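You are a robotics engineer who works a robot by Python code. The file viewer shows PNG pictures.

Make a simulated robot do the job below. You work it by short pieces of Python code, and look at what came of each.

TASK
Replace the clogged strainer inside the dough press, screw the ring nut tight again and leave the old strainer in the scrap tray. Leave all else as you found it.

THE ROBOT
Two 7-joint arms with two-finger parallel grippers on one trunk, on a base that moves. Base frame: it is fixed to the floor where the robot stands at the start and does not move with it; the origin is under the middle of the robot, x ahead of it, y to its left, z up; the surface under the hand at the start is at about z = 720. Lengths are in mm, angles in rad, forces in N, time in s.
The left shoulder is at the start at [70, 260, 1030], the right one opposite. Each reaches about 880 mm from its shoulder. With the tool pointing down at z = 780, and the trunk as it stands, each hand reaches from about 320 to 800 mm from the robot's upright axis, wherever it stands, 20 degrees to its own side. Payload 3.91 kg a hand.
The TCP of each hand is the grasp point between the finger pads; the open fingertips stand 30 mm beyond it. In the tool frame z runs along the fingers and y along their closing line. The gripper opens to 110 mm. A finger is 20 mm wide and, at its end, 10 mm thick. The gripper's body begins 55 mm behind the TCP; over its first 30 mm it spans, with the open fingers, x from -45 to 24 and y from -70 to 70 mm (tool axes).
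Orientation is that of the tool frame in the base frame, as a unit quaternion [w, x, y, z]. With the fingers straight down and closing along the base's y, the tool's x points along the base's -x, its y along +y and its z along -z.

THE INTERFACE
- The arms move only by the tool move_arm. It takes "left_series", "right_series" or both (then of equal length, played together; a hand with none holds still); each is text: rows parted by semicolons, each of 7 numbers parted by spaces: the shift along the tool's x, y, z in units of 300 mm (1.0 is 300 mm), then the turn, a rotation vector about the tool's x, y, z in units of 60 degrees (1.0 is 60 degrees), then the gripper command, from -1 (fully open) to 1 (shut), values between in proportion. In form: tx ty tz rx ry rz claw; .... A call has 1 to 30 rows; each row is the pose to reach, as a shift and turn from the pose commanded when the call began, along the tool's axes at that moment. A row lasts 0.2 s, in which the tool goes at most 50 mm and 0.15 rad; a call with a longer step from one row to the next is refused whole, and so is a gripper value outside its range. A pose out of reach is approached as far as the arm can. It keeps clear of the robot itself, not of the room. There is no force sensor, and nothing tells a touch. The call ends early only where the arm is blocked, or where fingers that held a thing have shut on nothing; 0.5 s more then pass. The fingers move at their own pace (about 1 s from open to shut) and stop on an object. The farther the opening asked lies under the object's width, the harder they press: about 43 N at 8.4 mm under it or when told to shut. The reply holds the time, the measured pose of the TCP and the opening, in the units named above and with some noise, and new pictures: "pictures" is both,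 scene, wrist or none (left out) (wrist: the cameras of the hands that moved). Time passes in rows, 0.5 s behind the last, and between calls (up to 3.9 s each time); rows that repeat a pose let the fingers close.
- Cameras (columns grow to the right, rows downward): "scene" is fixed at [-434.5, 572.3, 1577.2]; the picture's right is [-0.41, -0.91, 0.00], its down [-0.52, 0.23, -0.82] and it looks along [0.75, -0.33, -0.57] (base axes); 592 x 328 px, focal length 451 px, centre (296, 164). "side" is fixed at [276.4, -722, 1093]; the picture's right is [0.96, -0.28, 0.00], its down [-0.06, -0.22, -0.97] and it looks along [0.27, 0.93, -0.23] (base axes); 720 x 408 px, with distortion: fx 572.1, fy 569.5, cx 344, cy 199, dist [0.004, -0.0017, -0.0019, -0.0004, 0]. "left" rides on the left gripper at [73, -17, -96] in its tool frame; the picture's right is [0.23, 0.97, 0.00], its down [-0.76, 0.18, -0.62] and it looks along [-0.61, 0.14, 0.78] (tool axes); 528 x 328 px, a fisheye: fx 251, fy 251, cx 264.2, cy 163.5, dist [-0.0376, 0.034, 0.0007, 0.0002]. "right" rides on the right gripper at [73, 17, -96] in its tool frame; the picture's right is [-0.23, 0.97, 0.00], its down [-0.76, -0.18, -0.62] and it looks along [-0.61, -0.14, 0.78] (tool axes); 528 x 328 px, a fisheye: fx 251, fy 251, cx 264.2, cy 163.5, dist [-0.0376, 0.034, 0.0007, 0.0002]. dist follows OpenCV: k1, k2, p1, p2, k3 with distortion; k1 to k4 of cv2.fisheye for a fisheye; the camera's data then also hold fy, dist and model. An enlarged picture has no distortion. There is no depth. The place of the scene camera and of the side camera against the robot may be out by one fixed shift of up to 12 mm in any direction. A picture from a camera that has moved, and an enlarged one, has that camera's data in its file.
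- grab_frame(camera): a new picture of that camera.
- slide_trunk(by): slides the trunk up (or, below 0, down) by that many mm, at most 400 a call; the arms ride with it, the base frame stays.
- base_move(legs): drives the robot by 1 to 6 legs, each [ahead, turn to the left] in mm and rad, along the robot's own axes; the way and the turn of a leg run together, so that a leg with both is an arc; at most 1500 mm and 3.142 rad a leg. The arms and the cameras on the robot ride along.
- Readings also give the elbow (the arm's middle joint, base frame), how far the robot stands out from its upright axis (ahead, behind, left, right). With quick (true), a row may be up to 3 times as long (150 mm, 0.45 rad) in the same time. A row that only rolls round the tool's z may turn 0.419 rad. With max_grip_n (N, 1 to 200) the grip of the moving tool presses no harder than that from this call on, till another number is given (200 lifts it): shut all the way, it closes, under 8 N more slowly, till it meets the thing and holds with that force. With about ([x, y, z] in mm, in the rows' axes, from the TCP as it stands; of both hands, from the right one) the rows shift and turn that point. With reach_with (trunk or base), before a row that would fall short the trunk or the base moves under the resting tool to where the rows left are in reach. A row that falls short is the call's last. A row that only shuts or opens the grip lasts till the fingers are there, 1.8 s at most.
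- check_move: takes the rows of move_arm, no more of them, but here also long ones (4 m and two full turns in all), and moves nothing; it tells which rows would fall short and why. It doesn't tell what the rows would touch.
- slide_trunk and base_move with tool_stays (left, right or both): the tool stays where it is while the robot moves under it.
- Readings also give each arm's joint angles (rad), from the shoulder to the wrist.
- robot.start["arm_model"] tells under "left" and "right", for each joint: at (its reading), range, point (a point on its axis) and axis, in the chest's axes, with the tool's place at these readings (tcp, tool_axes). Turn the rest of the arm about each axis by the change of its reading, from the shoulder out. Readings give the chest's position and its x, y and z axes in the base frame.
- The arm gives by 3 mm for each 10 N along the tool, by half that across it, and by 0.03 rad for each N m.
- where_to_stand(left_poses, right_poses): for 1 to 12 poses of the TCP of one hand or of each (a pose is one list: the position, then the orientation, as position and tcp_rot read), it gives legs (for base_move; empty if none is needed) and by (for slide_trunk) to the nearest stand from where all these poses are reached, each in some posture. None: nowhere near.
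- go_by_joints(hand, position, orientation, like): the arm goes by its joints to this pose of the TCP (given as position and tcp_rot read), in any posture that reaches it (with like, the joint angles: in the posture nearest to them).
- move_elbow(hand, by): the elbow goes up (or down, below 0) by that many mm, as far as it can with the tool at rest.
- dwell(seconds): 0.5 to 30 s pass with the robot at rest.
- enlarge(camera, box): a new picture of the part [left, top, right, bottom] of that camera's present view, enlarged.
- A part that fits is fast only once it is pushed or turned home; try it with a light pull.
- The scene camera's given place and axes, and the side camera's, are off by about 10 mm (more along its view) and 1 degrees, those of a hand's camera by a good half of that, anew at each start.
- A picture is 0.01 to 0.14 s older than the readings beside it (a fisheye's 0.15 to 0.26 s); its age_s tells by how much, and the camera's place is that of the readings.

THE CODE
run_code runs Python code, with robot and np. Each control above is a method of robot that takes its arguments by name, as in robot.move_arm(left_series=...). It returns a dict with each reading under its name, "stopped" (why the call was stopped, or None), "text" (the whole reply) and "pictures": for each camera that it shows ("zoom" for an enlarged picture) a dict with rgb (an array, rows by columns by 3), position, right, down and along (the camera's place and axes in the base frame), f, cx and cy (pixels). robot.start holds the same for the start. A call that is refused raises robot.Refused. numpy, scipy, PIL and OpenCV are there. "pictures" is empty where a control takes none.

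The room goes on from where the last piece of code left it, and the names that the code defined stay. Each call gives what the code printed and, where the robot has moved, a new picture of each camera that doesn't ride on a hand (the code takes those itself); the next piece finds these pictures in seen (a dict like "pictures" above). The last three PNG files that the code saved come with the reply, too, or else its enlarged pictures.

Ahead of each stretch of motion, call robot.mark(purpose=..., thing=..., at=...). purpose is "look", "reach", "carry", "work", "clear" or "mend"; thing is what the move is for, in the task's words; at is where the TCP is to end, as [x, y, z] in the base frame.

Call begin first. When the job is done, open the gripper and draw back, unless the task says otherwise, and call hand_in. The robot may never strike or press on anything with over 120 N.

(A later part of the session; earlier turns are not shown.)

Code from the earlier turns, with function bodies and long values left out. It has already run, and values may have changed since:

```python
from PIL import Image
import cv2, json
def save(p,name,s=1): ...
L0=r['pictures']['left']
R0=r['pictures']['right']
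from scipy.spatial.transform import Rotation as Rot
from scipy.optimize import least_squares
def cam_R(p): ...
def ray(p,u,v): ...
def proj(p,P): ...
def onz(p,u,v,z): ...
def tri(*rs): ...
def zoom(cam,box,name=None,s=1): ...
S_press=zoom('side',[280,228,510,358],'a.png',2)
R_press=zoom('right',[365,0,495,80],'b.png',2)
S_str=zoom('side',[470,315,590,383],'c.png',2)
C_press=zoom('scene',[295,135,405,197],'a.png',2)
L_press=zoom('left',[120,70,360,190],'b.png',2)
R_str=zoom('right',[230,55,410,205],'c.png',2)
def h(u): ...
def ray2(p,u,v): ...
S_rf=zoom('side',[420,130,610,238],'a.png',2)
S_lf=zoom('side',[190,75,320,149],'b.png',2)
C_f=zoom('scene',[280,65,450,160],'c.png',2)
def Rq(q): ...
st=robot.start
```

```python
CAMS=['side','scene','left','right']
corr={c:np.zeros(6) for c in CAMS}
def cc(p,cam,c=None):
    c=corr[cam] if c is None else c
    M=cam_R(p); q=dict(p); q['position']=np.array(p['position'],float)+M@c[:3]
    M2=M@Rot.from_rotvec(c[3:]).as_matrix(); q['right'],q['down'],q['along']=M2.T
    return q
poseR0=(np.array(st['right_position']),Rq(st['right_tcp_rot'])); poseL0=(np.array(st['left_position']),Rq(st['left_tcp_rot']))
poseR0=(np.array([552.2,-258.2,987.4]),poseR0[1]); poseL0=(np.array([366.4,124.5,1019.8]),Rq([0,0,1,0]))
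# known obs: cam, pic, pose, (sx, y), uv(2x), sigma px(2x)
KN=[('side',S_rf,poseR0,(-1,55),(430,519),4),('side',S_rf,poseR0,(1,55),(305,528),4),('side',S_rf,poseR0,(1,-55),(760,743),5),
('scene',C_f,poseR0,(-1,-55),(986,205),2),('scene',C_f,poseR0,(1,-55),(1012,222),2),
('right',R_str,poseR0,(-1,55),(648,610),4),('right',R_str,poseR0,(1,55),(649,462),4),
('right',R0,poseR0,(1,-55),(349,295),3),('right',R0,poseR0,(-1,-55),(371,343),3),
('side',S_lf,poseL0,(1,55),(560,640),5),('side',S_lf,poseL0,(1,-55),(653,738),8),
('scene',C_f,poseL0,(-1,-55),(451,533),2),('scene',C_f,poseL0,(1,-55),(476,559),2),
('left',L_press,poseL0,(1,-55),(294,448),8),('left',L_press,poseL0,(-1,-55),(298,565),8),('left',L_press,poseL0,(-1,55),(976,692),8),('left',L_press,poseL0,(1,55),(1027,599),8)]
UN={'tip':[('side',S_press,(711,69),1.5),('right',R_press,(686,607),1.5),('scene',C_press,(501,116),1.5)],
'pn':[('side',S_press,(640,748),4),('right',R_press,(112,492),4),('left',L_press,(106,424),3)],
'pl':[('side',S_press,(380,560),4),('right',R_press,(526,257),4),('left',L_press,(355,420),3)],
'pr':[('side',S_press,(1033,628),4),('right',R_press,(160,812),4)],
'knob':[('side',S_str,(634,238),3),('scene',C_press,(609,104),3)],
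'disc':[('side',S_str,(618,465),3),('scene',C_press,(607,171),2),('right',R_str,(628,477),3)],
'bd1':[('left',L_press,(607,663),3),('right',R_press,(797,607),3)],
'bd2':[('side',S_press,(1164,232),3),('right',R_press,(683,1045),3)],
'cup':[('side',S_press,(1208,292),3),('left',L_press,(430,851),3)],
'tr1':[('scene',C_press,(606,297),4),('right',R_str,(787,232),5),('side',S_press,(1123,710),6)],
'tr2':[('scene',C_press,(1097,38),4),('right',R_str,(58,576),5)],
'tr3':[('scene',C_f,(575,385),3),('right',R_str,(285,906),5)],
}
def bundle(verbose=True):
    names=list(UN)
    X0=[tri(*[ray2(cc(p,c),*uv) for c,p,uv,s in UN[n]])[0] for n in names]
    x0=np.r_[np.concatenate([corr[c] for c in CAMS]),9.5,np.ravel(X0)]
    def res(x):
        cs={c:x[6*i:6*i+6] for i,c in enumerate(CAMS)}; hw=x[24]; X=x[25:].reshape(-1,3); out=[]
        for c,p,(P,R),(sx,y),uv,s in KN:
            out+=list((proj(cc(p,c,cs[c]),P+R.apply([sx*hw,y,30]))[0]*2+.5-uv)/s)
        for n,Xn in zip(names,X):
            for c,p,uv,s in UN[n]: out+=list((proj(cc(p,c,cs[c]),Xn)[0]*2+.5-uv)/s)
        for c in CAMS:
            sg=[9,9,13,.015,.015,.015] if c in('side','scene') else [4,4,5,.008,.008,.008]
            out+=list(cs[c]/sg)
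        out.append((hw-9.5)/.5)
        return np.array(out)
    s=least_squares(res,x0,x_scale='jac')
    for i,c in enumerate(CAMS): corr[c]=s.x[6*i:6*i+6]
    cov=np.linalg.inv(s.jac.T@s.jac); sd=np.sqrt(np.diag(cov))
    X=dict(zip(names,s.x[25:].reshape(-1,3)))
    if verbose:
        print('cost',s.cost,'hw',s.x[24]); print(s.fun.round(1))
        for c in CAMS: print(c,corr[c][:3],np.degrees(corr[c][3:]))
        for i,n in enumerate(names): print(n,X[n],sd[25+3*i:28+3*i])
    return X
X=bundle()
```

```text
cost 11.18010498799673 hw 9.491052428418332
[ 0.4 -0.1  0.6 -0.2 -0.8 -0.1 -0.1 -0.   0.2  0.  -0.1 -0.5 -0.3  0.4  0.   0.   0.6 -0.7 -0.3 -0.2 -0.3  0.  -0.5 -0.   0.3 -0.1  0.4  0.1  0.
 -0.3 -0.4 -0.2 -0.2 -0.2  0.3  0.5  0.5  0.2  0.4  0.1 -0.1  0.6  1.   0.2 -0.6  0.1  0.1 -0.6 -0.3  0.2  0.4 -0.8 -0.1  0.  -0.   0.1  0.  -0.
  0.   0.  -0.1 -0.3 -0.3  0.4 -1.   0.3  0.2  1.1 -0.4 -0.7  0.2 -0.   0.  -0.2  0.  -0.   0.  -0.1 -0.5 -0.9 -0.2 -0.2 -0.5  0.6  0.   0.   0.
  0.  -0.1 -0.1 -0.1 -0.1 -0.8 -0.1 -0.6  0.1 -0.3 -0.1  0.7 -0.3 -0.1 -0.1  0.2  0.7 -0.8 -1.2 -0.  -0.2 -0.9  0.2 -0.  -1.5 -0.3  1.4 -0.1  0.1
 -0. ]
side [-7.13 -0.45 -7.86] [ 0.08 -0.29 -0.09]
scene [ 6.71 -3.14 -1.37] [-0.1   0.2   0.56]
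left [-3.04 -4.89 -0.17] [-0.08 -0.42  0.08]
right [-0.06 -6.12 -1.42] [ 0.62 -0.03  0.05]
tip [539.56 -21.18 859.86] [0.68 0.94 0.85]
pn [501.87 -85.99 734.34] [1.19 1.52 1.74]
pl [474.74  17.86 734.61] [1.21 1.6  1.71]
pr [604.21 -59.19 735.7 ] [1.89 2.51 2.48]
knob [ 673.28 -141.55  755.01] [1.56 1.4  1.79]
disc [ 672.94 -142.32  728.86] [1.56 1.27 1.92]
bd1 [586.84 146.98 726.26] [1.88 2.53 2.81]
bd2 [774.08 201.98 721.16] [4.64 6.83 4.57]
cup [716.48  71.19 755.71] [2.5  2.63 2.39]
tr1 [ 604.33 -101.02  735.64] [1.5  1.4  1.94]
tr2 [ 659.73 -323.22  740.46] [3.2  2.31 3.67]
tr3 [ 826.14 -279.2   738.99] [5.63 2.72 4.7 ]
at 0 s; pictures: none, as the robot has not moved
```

```python
from PIL import ImageDraw
def circ(c,r,z,n=90):
    a=np.linspace(0,2*np.pi,n); return np.c_[c[0]+r*np.cos(a),c[1]+r*np.sin(a),np.full(n,z)]
def over(p,cam,curves,name,s=2,dots=True):
    im=Image.fromarray(np.asarray(p['rgb']).astype('uint8')); im=im.resize((im.width*s,im.height*s),Image.LANCZOS); d=ImageDraw.Draw(im)
    for cv in curves:
        uv=(proj(cc(p,cam),cv)+.5)*s-.5
        for u,v in uv: d.ellipse([u-.8,v-.8,u+.8,v+.8],fill=(0,255,0))
    im.save(name)
AX=np.array([539.5,-21.1])
def prof(p,cam,u,v,ax):
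    o,d=ray2(cc(p,cam),u,v); t=((ax-o[:2])@d[:2])/(d[:2]@d[:2]); P=o+t*d
    return round(float(np.linalg.norm(P[:2]-ax)),1),round(float(P[2]),1)
for n,uv in dict(nutTL=(582,205),nutTR=(835,215),nutBL=(581,277),nutBR=(833,287),barL=(608,350),barR=(803,350),nozL=(648,175),nozR=(770,175),coneL=(649,135),coneR=(769,138),tipL=(682,68),tipR=(740,70),barBL=(606,532),barBR=(797,538),colL=(569,585),colR=(830,595),holeL=(641,198),holeR=(774,203)).items():
    print(n,prof(S_press,'side',*uv,AX))
SX=np.array([673.1,-141.9])
for n,uv in dict(kTL=(573,242),kTR=(695,252),kBL=(569,315),kBR=(690,325),dL=(460,445),dR=(777,490),dBL=(458,472),dBR=(775,517),sL=(594,400),sR=(652,400)).items():
    print(n,prof(S_str,'side',*uv,SX))
print('scrap',[onz(cc(L_press,'left'),h(u),h(v),741) for u,v in[(724,365),(978,367),(938,580),(724,583)]])
print('edge',[onz(cc(L_press,'left'),h(u),h(v),720) for u,v in[(10,255),(850,228)]])
cv=[circ(AX,28,828),circ(AX,28,808),circ(AX,13.5,844),circ(AX,22,748),circ(AX,30,735),circ(AX,6.4,860)]
over(S_press,'side',cv,'a.png'); over(R_press,'right',cv,'b.png')
```

```text
nutTL (28.0, 827.9)
nutTR (28.0, 827.4)
nutBL (28.0, 810.9)
nutBR (28.0, 810.5)
barL (21.7, 793.6)
barR (21.8, 795.2)
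nozL (13.4, 835.1)
nozR (13.5, 836.0)
coneL (13.4, 844.4)
coneR (13.1, 844.5)
tipL (6.4, 860.1)
tipR (6.3, 860.0)
barBL (21.6, 749.5)
barBR (21.6, 749.8)
colL (29.8, 736.3)
colR (29.4, 736.4)
holeL (14.9, 829.7)
holeR (14.5, 829.5)
kTL (6.2, 753.7)
kTR (6.2, 754.6)
kBL (6.0, 745.2)
kBR (6.3, 746.1)
dL (16.3, 728.2)
dR (16.5, 728.7)
dBL (16.3, 725.0)
dBR (16.5, 725.5)
sL (2.8, 735.7)
sR (3.1, 736.7)
scrap [array([416.56, 161.45, 741.  ]), array([394.72, 260.06, 741.  ]), array([491.27, 285.02, 741.  ]), array([515.18, 188.8 , 741.  ])]
edge [array([ 444.42, -120.01,  720.  ]), array([361.61, 197.59, 720.  ])]
at 0 s; pictures: a.png, b.png
```

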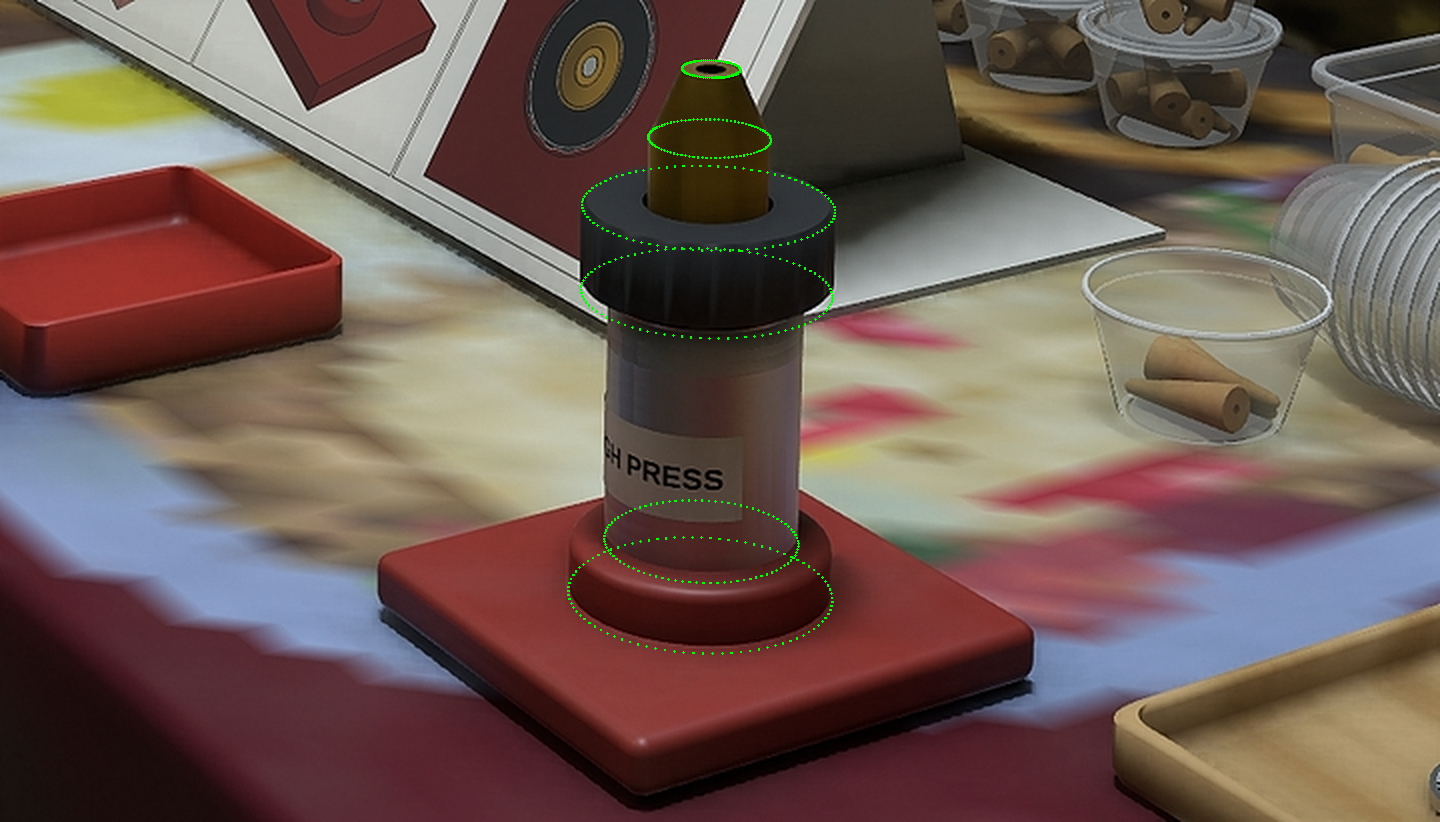

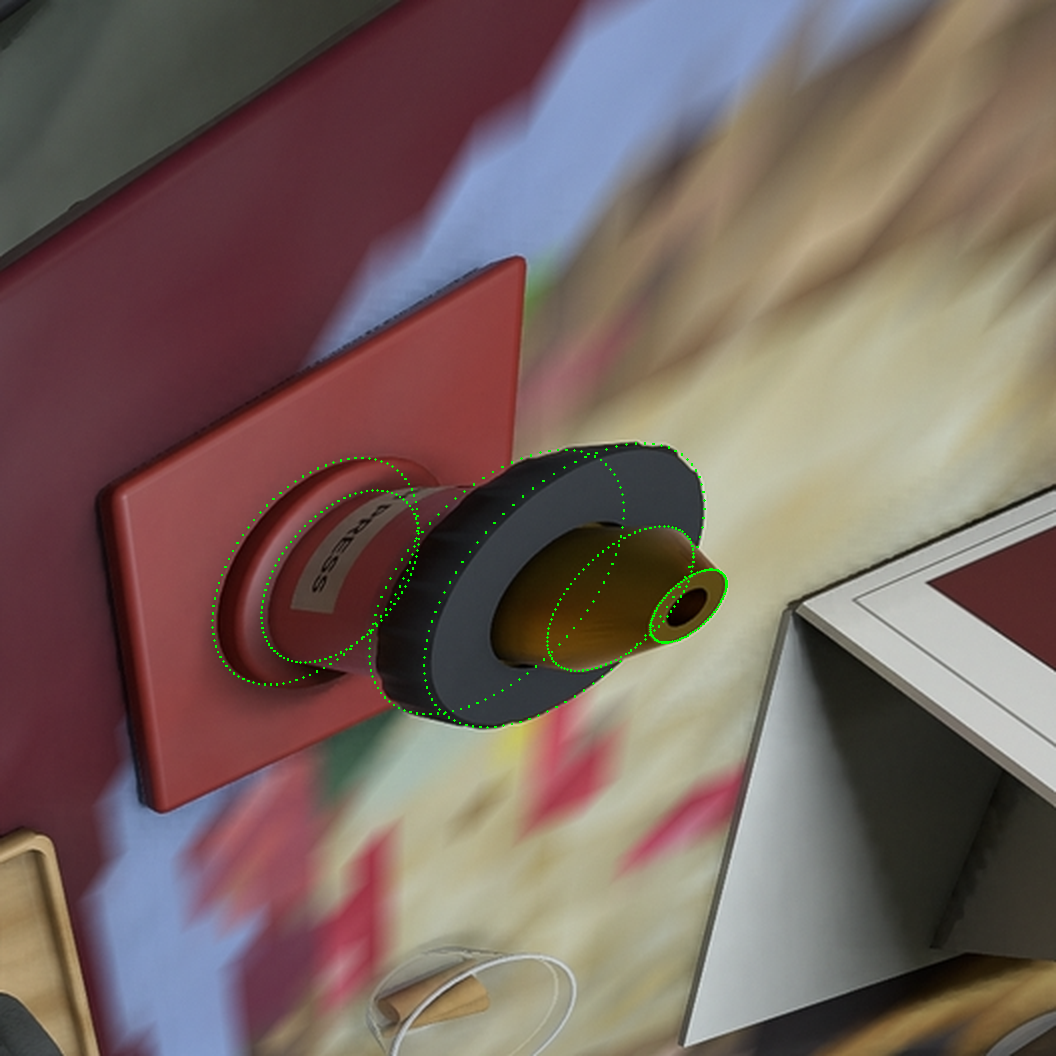

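```python
from scipy.spatial.transform import Slerp
DOWN=Rq([0,0,1,0])
def Ry(deg): return Rot.from_euler('z',deg,degrees=True)*DOWN
# commanded state: x,y,z,yaw(deg),opening
cmd={'right':np.array([552.2,-258.0,987.4,0,110.]),'left':np.array([366.4,124.4,1019.7,0,110.])}
def rows(hand,S,c=None):
    c=cmd[hand] if c is None else c; Ri=Ry(c[3]).inv(); out=[]
    for s in S:
        t=Ri.apply(np.array(s[:3])-c[:3])/300
        out.append('%.5f %.5f %.5f 0 0 %.5f %.4f'%(*t,-(s[3]-c[3])/60,np.clip(1-s[4]/55,-1,1)))
    return '; '.join(out)
def path(hand,W,step=42,rad=30,n=None,c=None,ystep=8.0):
    c=cmd[hand] if c is None else c
    W=[np.array(c,float)]+[np.array(w,float) for w in W]
    dist=lambda a,b:max(np.linalg.norm((b-a)[:3]),abs(b[3]-a[3])*step/ystep,1e-6)
    pts=[W[0]]
    for i in range(1,len(W)-1):
        a,b,d=W[i-1],W[i],W[i+1]; r=rad[i-1] if np.ndim(rad) else rad
        p=b+(a-b)*min(.5,r/dist(a,b)); q=b+(d-b)*min(.5,r/dist(b,d))
        for t in np.linspace(0,1,12): pts.append((1-t)**2*p+2*t*(1-t)*b+t*t*q)
    pts.append(W[-1]); pts=np.array(pts)
    s=np.r_[0,np.cumsum([dist(a,b) for a,b in zip(pts,pts[1:])])]
    def prof_(n):
        k=np.arange(n); v=np.minimum(1,np.minimum((k+1)/2.2,(n-k-.4)/3.)); return v/v.sum()*s[-1]
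    if n is None:
        n=1
        while prof_(n).max()>step: n+=1
    u=np.cumsum(prof_(n))
    return [np.array([np.interp(x,s,pts[:,j]) for j in range(5)]) for x in u]
LOG=[]
def yaw_of(q):
    M=(Rq(q)*DOWN.inv()).as_matrix(); return np.degrees(np.arctan2(M[1,0],M[0,0]))
def go(right=None,left=None,**kw):
    global last
    a={}
    if right is not None: a['right_series']=rows('right',right)
    if left is not None: a['left_series']=rows('left',left)
    r=robot.move_arm(**a,**kw); last=r
    for hd,S in(('right',right),('left',left)):
        if S is None: continue
        cmd[hd]=np.array(S[-1],float)
        print(hd,'t',r['time'],'cmd',cmd[hd],'meas',r[hd+'_position'],'yaw %.1f'%yaw_of(r[hd+'_tcp_rot']),'tilt',np.degrees(Rq(r[hd+'_tcp_rot']).apply([0,0,1])[:2]),'open',r[hd+'_opening'],'q',r[hd+'_joint angles'])
        LOG.append((hd,cmd[hd].copy(),r))
    if r['stopped']: print('STOPPED',r['stopped'],r['text'])
    return r
S=path('right',[[*AX,915,10,84],[*AX,842,10,80]],rad=35)
print(np.array(S))
print(robot.check_move(right_series=rows('right',S))['text'])
for y0 in (0,10,20):
    T=[[*AX,915,y0,84],[*AX,842,y0,80]]+[[*AX,842,y,80] for y in (60,120,180,240,300,320,330,340,350,360)]
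    print(y0,robot.check_move(right_series=rows('right',T))['text'])
r=robot.grab_frame(camera='right'); print(r.keys(), r['pictures']['right']['position'])
```

```text
[[ 551.29 -240.99  982.2     0.72  108.13]
 [ 549.46 -206.97  971.8     2.15  104.4 ]
 [ 547.46 -169.54  960.37    3.73  100.29]
 [ 545.45 -132.12  948.93    5.31   96.18]
 [ 543.45  -94.69  937.49    6.89   92.08]
 [ 541.44  -57.27  926.05    8.47   87.97]
 [ 539.79  -26.44  903.85    9.77   83.89]
 [ 539.5   -21.1   870.74   10.     81.57]
 [ 539.5   -21.1   849.84   10.     80.43]
 [ 539.5   -21.1   842.     10.     80.  ]]
every row is in reach
0 every row is in reach
10 every row is in reach
20 every row is in reach
dict_keys(['stopped', 'text', 'taken', 'pictures']) [ 479.8 -241.  1083.4]
at 0 s; pictures: scene, side
```

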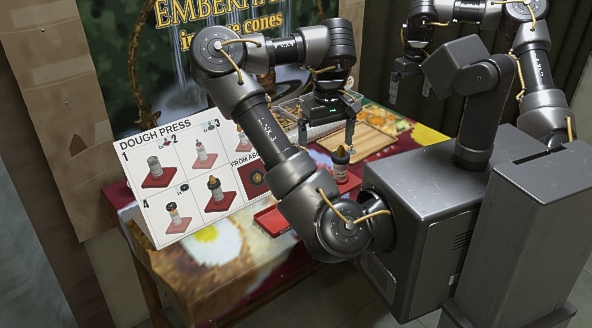

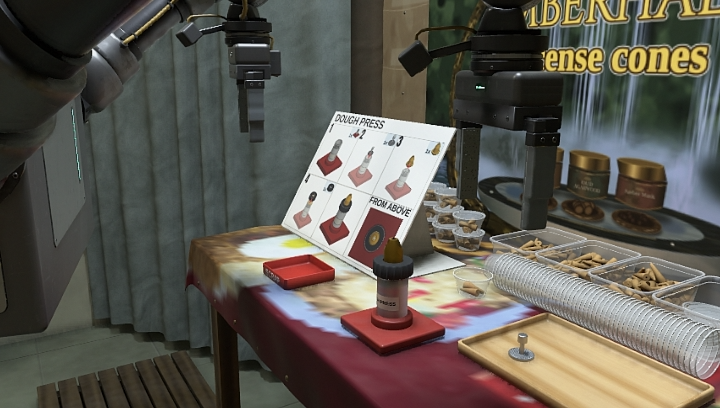

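```python
robot.mark(purpose='reach',thing='ring nut',at=[539.5,-21.1,842])
S=path('right',[[*AX,915,0,84],[*AX,842,0,76]],rad=35)
r=go(right=S)
S1=zoom('side',[280,200,510,330],'a.png',2)
R1=robot.grab_frame(camera='right')['pictures']['right']; save(R1,'b.png',2)
R1z=zoom('right',[164,50,364,230],'c.png',2)
```

```text
right t 2.5 cmd [539.5 -21.1 842.    0.   76. ] meas [540.0, -21.1, 842.7] yaw -0.0 tilt [-0.23 -0.11] open 76.1 q [1.925, 0.003, -1.901, 1.445, -1.29, 0.394, 3.011]
at 2 s; pictures: scene, side, a.png, b.png, c.png
```

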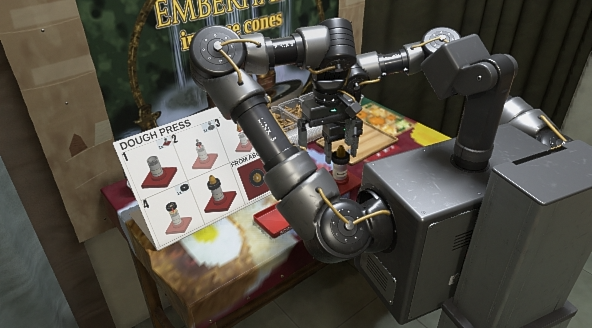

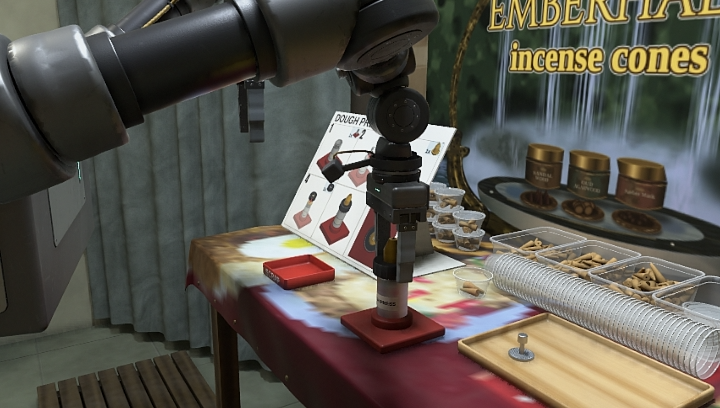

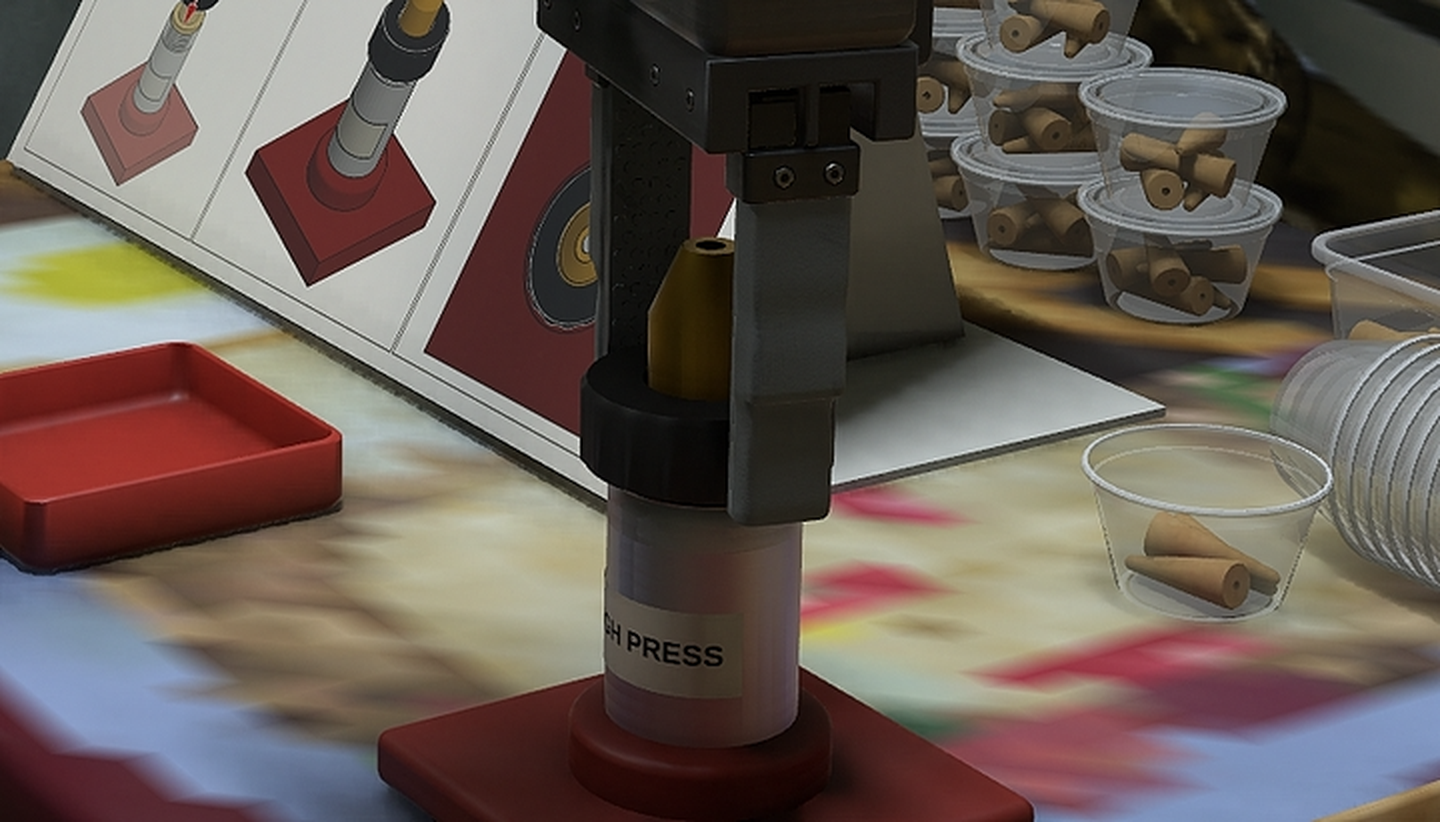

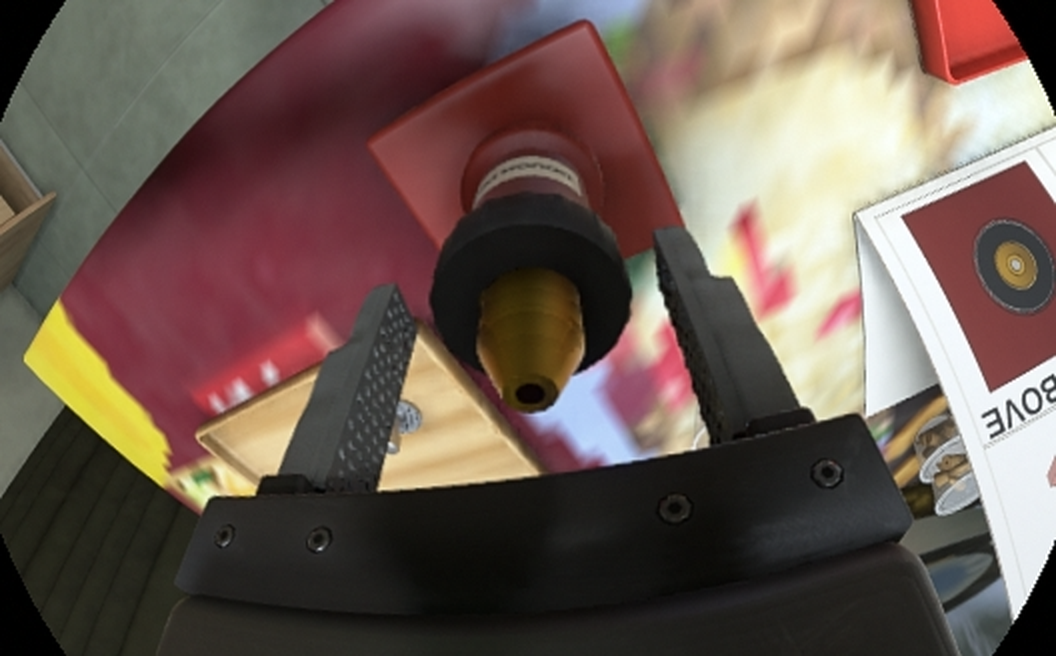

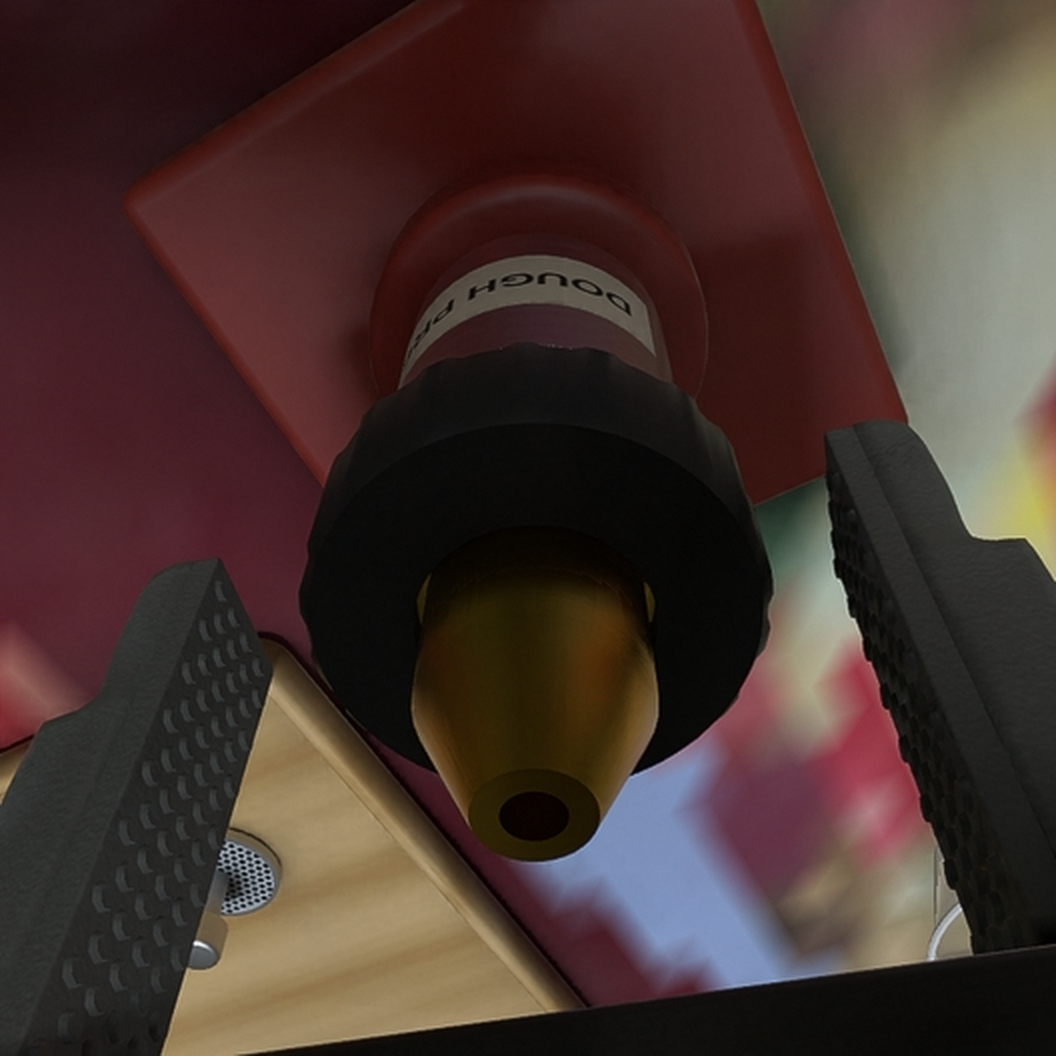

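```python
def pose(r,hd): return np.array(r[hd+'_position'],float),Rq(r[hd+'_tcp_rot'])
# nominal camera mount, to recover the tool pose from a hand picture
def mount(p,ps): 
    P,R=ps; return R.inv().apply(np.array(p['position'])-P), R.inv().as_matrix()@cam_R(p)
print(mount(R0,poseR0)); print(mount(R1,pose(r,'right'))); print(mount(L0,poseL0))
for i in range(3):
    p=robot.grab_frame(camera='right')['pictures']['right']; print(p['position'],p['along'].tolist())
poseR1=pose(r,'right')
KN+=[('right',R1z,poseR1,(1,-38),(219,559),3),('right',R1z,poseR1,(-1,-38),(273,672),4),('right',R1z,poseR1,(1,38),(825,433),3),('right',R1z,poseR1,(-1,38),(834,565),5),('side',S1,poseR1,(1,-38),(728,511),3)]
UN['tip'].append(('right',R1z,(534,815),2)); UN['pn'].append(('right',R1z,(125,206),4)); UN['pl'].append(('right',R1,(588,20),3)); UN['bd1'].append(('right',R1,(857,213),2))
X=bundle()
AX=X['tip'][:2]; zt=X['tip'][2]
cv=[circ(AX,27,zt-31),circ(AX,28,zt-49),circ(AX,13.5,zt-15.5),circ(AX,30,zt-123),circ(AX,6.4,zt)]
over(R1z,'right',cv,'a.png')
```

```text
(array([ 72.4,  17.2, -96. ]), array([[-0.23, -0.76, -0.61],
       [ 0.97, -0.18, -0.14],
       [-0.  , -0.62,  0.78]]))
(array([ 72.78,  16.81, -94.54]), array([[-0.23, -0.76, -0.61],
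       [ 0.97, -0.18, -0.14],
       [-0.  , -0.62,  0.78]]))
(array([ 72.5, -14.7, -95.5]), array([[ 0.23, -0.76, -0.61],
       [ 0.97,  0.18,  0.14],
       [-0.  , -0.62,  0.78]]))
[467.6  -4.1 937.5] [0.6042, -0.1436, -0.7838]
[467.6  -4.1 937.5] [0.6042, -0.1436, -0.7838]
[467.6  -4.1 937.5] [0.6042, -0.1436, -0.7838]
cost 25.326580568316167 hw 9.575184873019337
[ 0.4 -0.5  0.4 -0.4 -1.1  0.2 -0.  -0.1  0.3  0.1 -1.1 -1.6 -1.4 -1.1  0.1 -1.2  0.6 -1.7 -0.3 -0.7 -0.2  0.  -0.3 -0.4  0.5 -0.4  0.3 -0.  -0.1
 -0.2 -0.3  0.  -0.  -0.1  0.9  0.   0.7  0.5  0.   0.8  0.5  0.7  1.2 -0.9 -0.5  1.1  0.2 -0.4 -0.   0.8 -0.   1.1  0.9  0.5  1.7  1.2  0.1  0.6
 -0.8 -1.3  0.2 -0.8 -0.4  0.6 -0.1 -1.1  0.7 -0.6 -0.1  0.  -0.   0.1 -0.   0.  -0.  -0.1 -0.1 -0.1 -0.1  0.1 -0.3  0.2 -0.1  0.7 -0.6 -0.6  0.7
  0.1 -0.1  0.  -0.   0.1  0.  -0.   0.  -0.  -0.4 -1.  -0.  -0.2 -0.5  0.8  0.2  0.1  0.2  0.1 -0.1 -0.1 -0.1 -0.1 -0.9 -0.4 -0.7 -0.2 -0.3  0.1
  0.8 -0.8 -0.7 -0.4  0.1  0.5 -0.9 -1.1  0.1  0.2 -0.5  0.1  0.2 -1.2 -0.4  1.8 -0.6 -0.4  0.2]
side [-7.83 -3.3  -9.62] [-0.16 -0.26  0.09]
scene [ 7.56 -6.89 -9.45] [-0.34  0.11  0.4 ]
left [-3.53 -4.6   0.43] [ 0.1  -0.25  0.05]
right [ 0.89 -4.69 -2.06] [ 0.84 -0.27 -0.2 ]
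tip [539.39 -20.25 858.42] [0.4  0.24 0.44]
pn [502.35 -84.88 732.41] [0.59 0.64 0.95]
pl [473.97  17.78 733.52] [0.68 0.87 1.2 ]
pr [603.84 -59.23 733.98] [1.58 2.28 2.03]
knob [ 673.75 -141.02  752.81] [1.05 0.97 1.06]
disc [ 673.28 -141.96  726.52] [0.99 0.74 1.1 ]
bd1 [586.03 147.22 723.95] [1.25 1.74 2.06]
bd2 [774.47 202.84 717.69] [3.5  5.04 3.23]
cup [717.12  72.16 752.89] [1.85 2.15 1.6 ]
tr1 [ 604.28 -100.7   733.49] [1.15 1.01 1.4 ]
tr2 [ 661.54 -324.88  737.06] [2.94 2.13 3.25]
tr3 [ 829.79 -280.37  734.46] [4.94 2.47 4.04]
at 2 s; pictures: a.png
```

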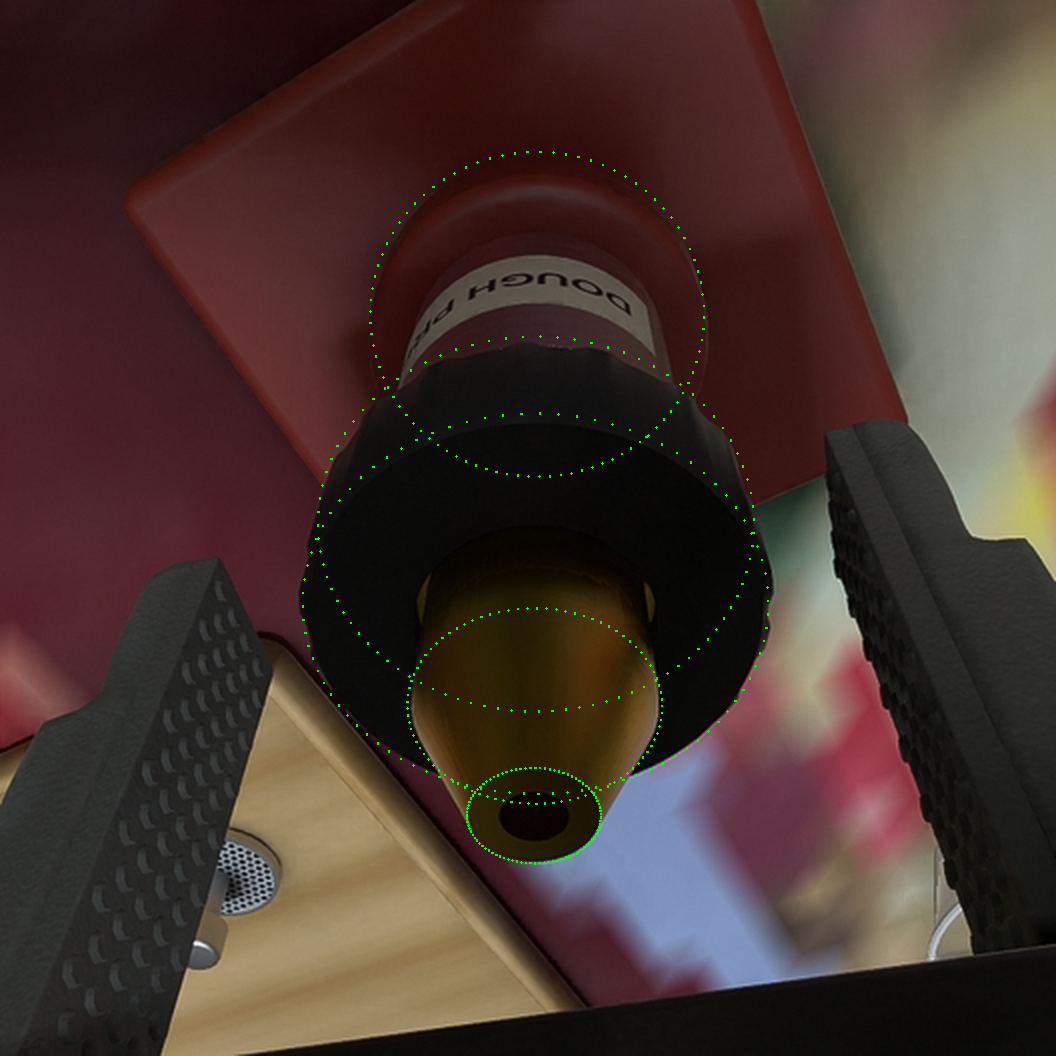

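```python
AX=np.array([539.4,-20.5])
Sref=zoom('side',[280,228,510,358])
robot.mark(purpose='work',thing='ring nut',at=[*AX,841])
r=go(right=[[*AX,841,0,66],[*AX,841,0,0],[*AX,841,6,0],[*AX,841.1,16,0]])
S2=zoom('side',[280,228,510,358],'a.png',2)
def diff(a,b,name):
    A=np.asarray(a['rgb']).astype(float).mean(2);B=np.asarray(b['rgb']).astype(float).mean(2)
    Image.fromarray(np.clip(np.dstack([A,B,B])*1.6,0,255).astype('uint8')).resize((A.shape[1]*2,A.shape[0]*2),Image.LANCZOS).save(name)
diff(Sref,S2,'b.png')
R2z=zoom('right',[164,50,364,230],'c.png',2); print(R2z['position'])
```

```text
right t 4.0 cmd [539.4 -20.5 841.1  16.    0. ] meas [539.0, -21.9, 841.8] yaw 16.1 tilt [-0.08 -0.24] open 54.5 q [1.941, -0.007, -1.932, 1.449, -1.258, 0.412, 2.742]
[463.8 -25.1 937.4]
at 4 s; pictures: scene, side, a.png, b.png, c.png
```

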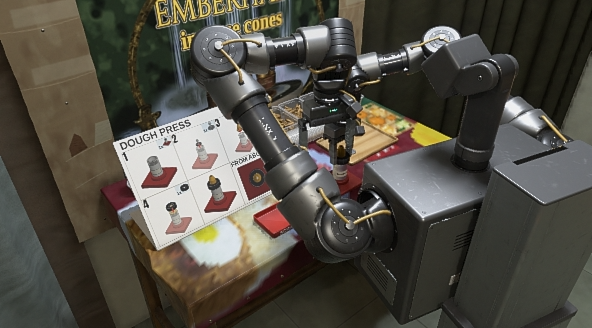

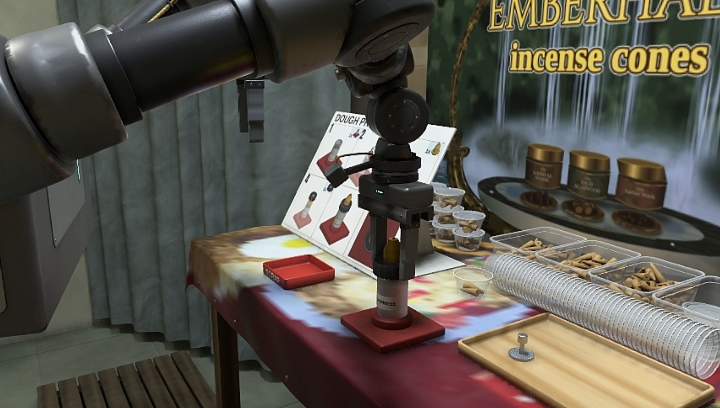

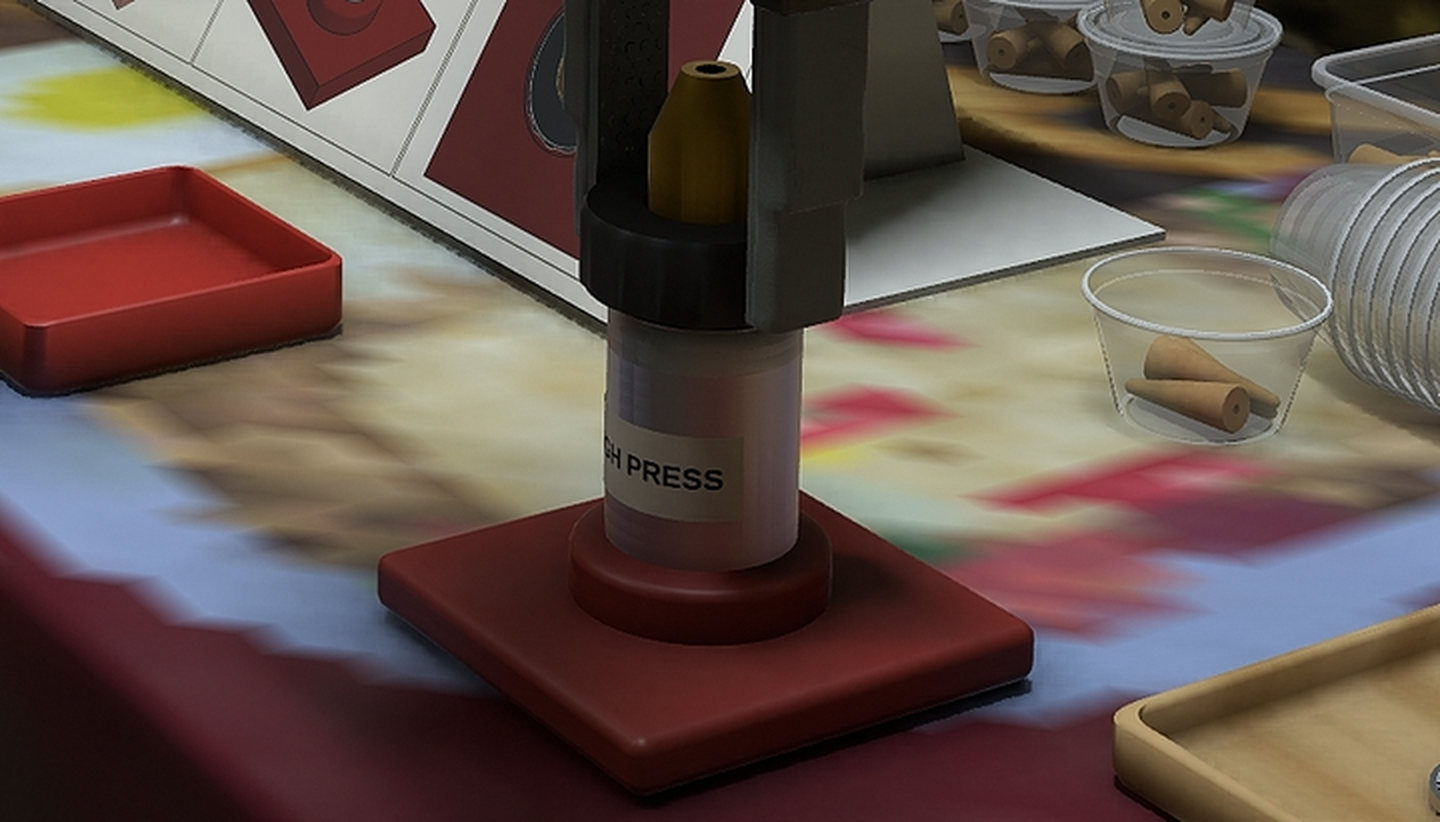

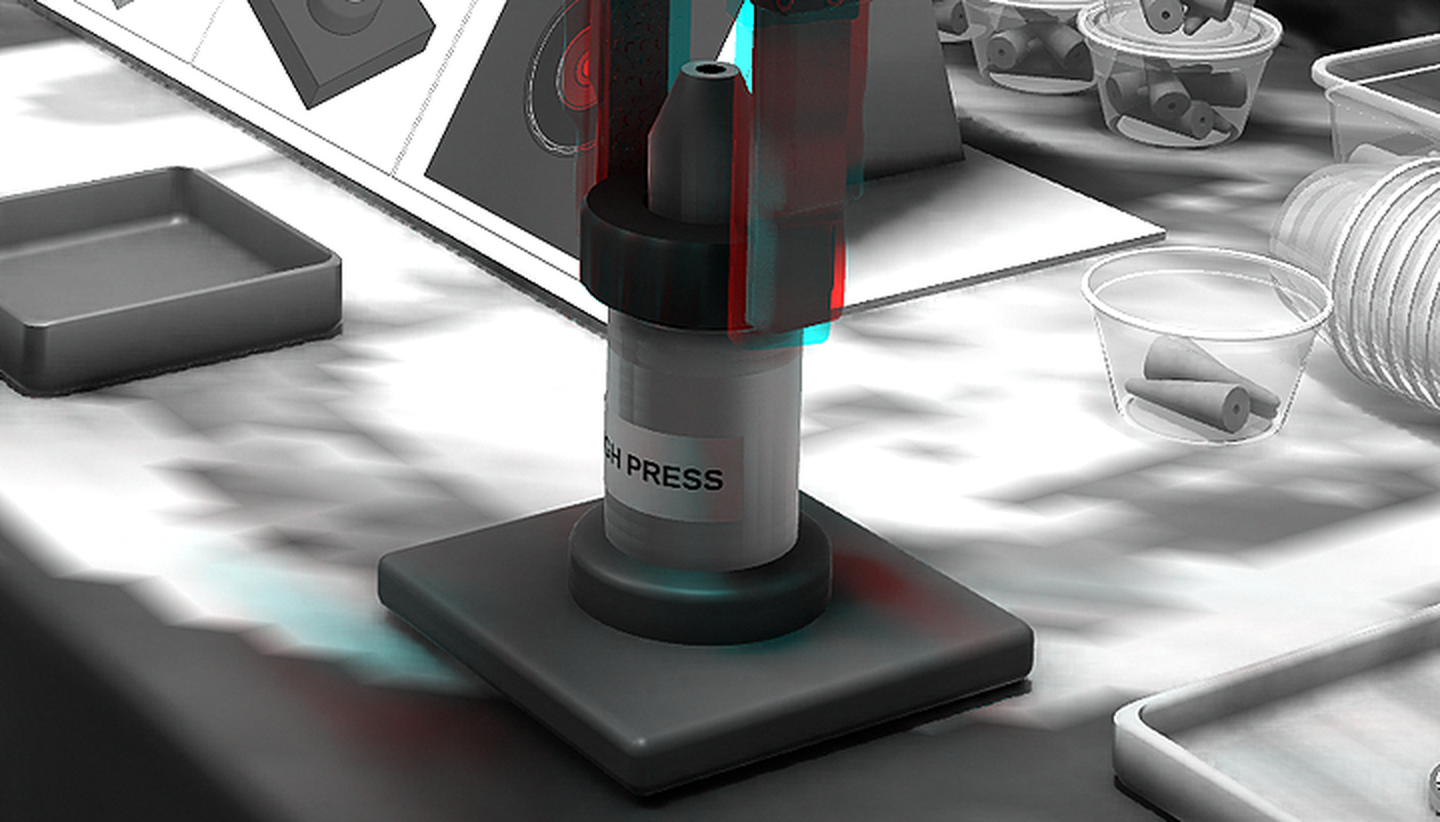

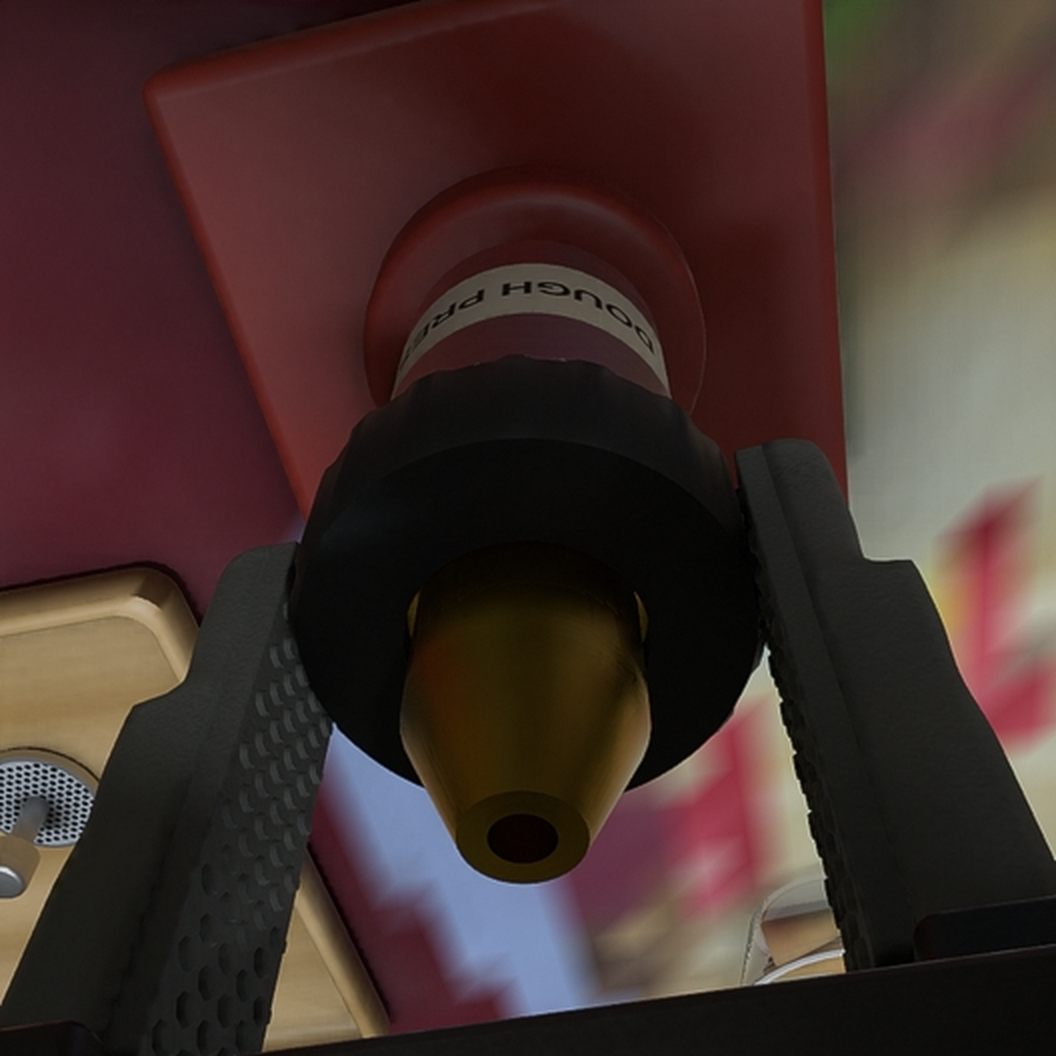

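```python
def turn(hand,yaw,z=None,op=None,xy=None,step=23):
    c=cmd[hand]; e=c.copy(); e[3]=yaw
    if z is not None: e[2]=z
    if xy is not None: e[:2]=xy
    n=int(np.ceil(abs(yaw-c[3])/step)); S=[c+(e-c)*(i+1)/n for i in range(n)]
    if op is not None:
        for s in S: s[4]=op
    return S
NB=[333,232,453,300]
N0=zoom('side',NB)
r=go(right=turn('right',196,z=842.2))
N1=zoom('side',NB,'a.png',2); diff(N0,N1,'b.png')
R3z=zoom('right',[164,50,364,230],'c.png',2); print(R3z['position'],(R3z['position']+R2z['position'])/2)
```

```text
right t 6.1 cmd [539.4 -20.5 842.2 196.    0. ] meas [540.8, -21.7, 842.7] yaw -163.7 tilt [0.08 0.24] open 54.5 q [2.108, -0.072, -2.232, 1.531, -0.88, 0.56, -0.236]
[614.3 -17.2 938.3] [539.05 -21.15 937.85]
at 6 s; pictures: scene, side, a.png, b.png, c.png
```

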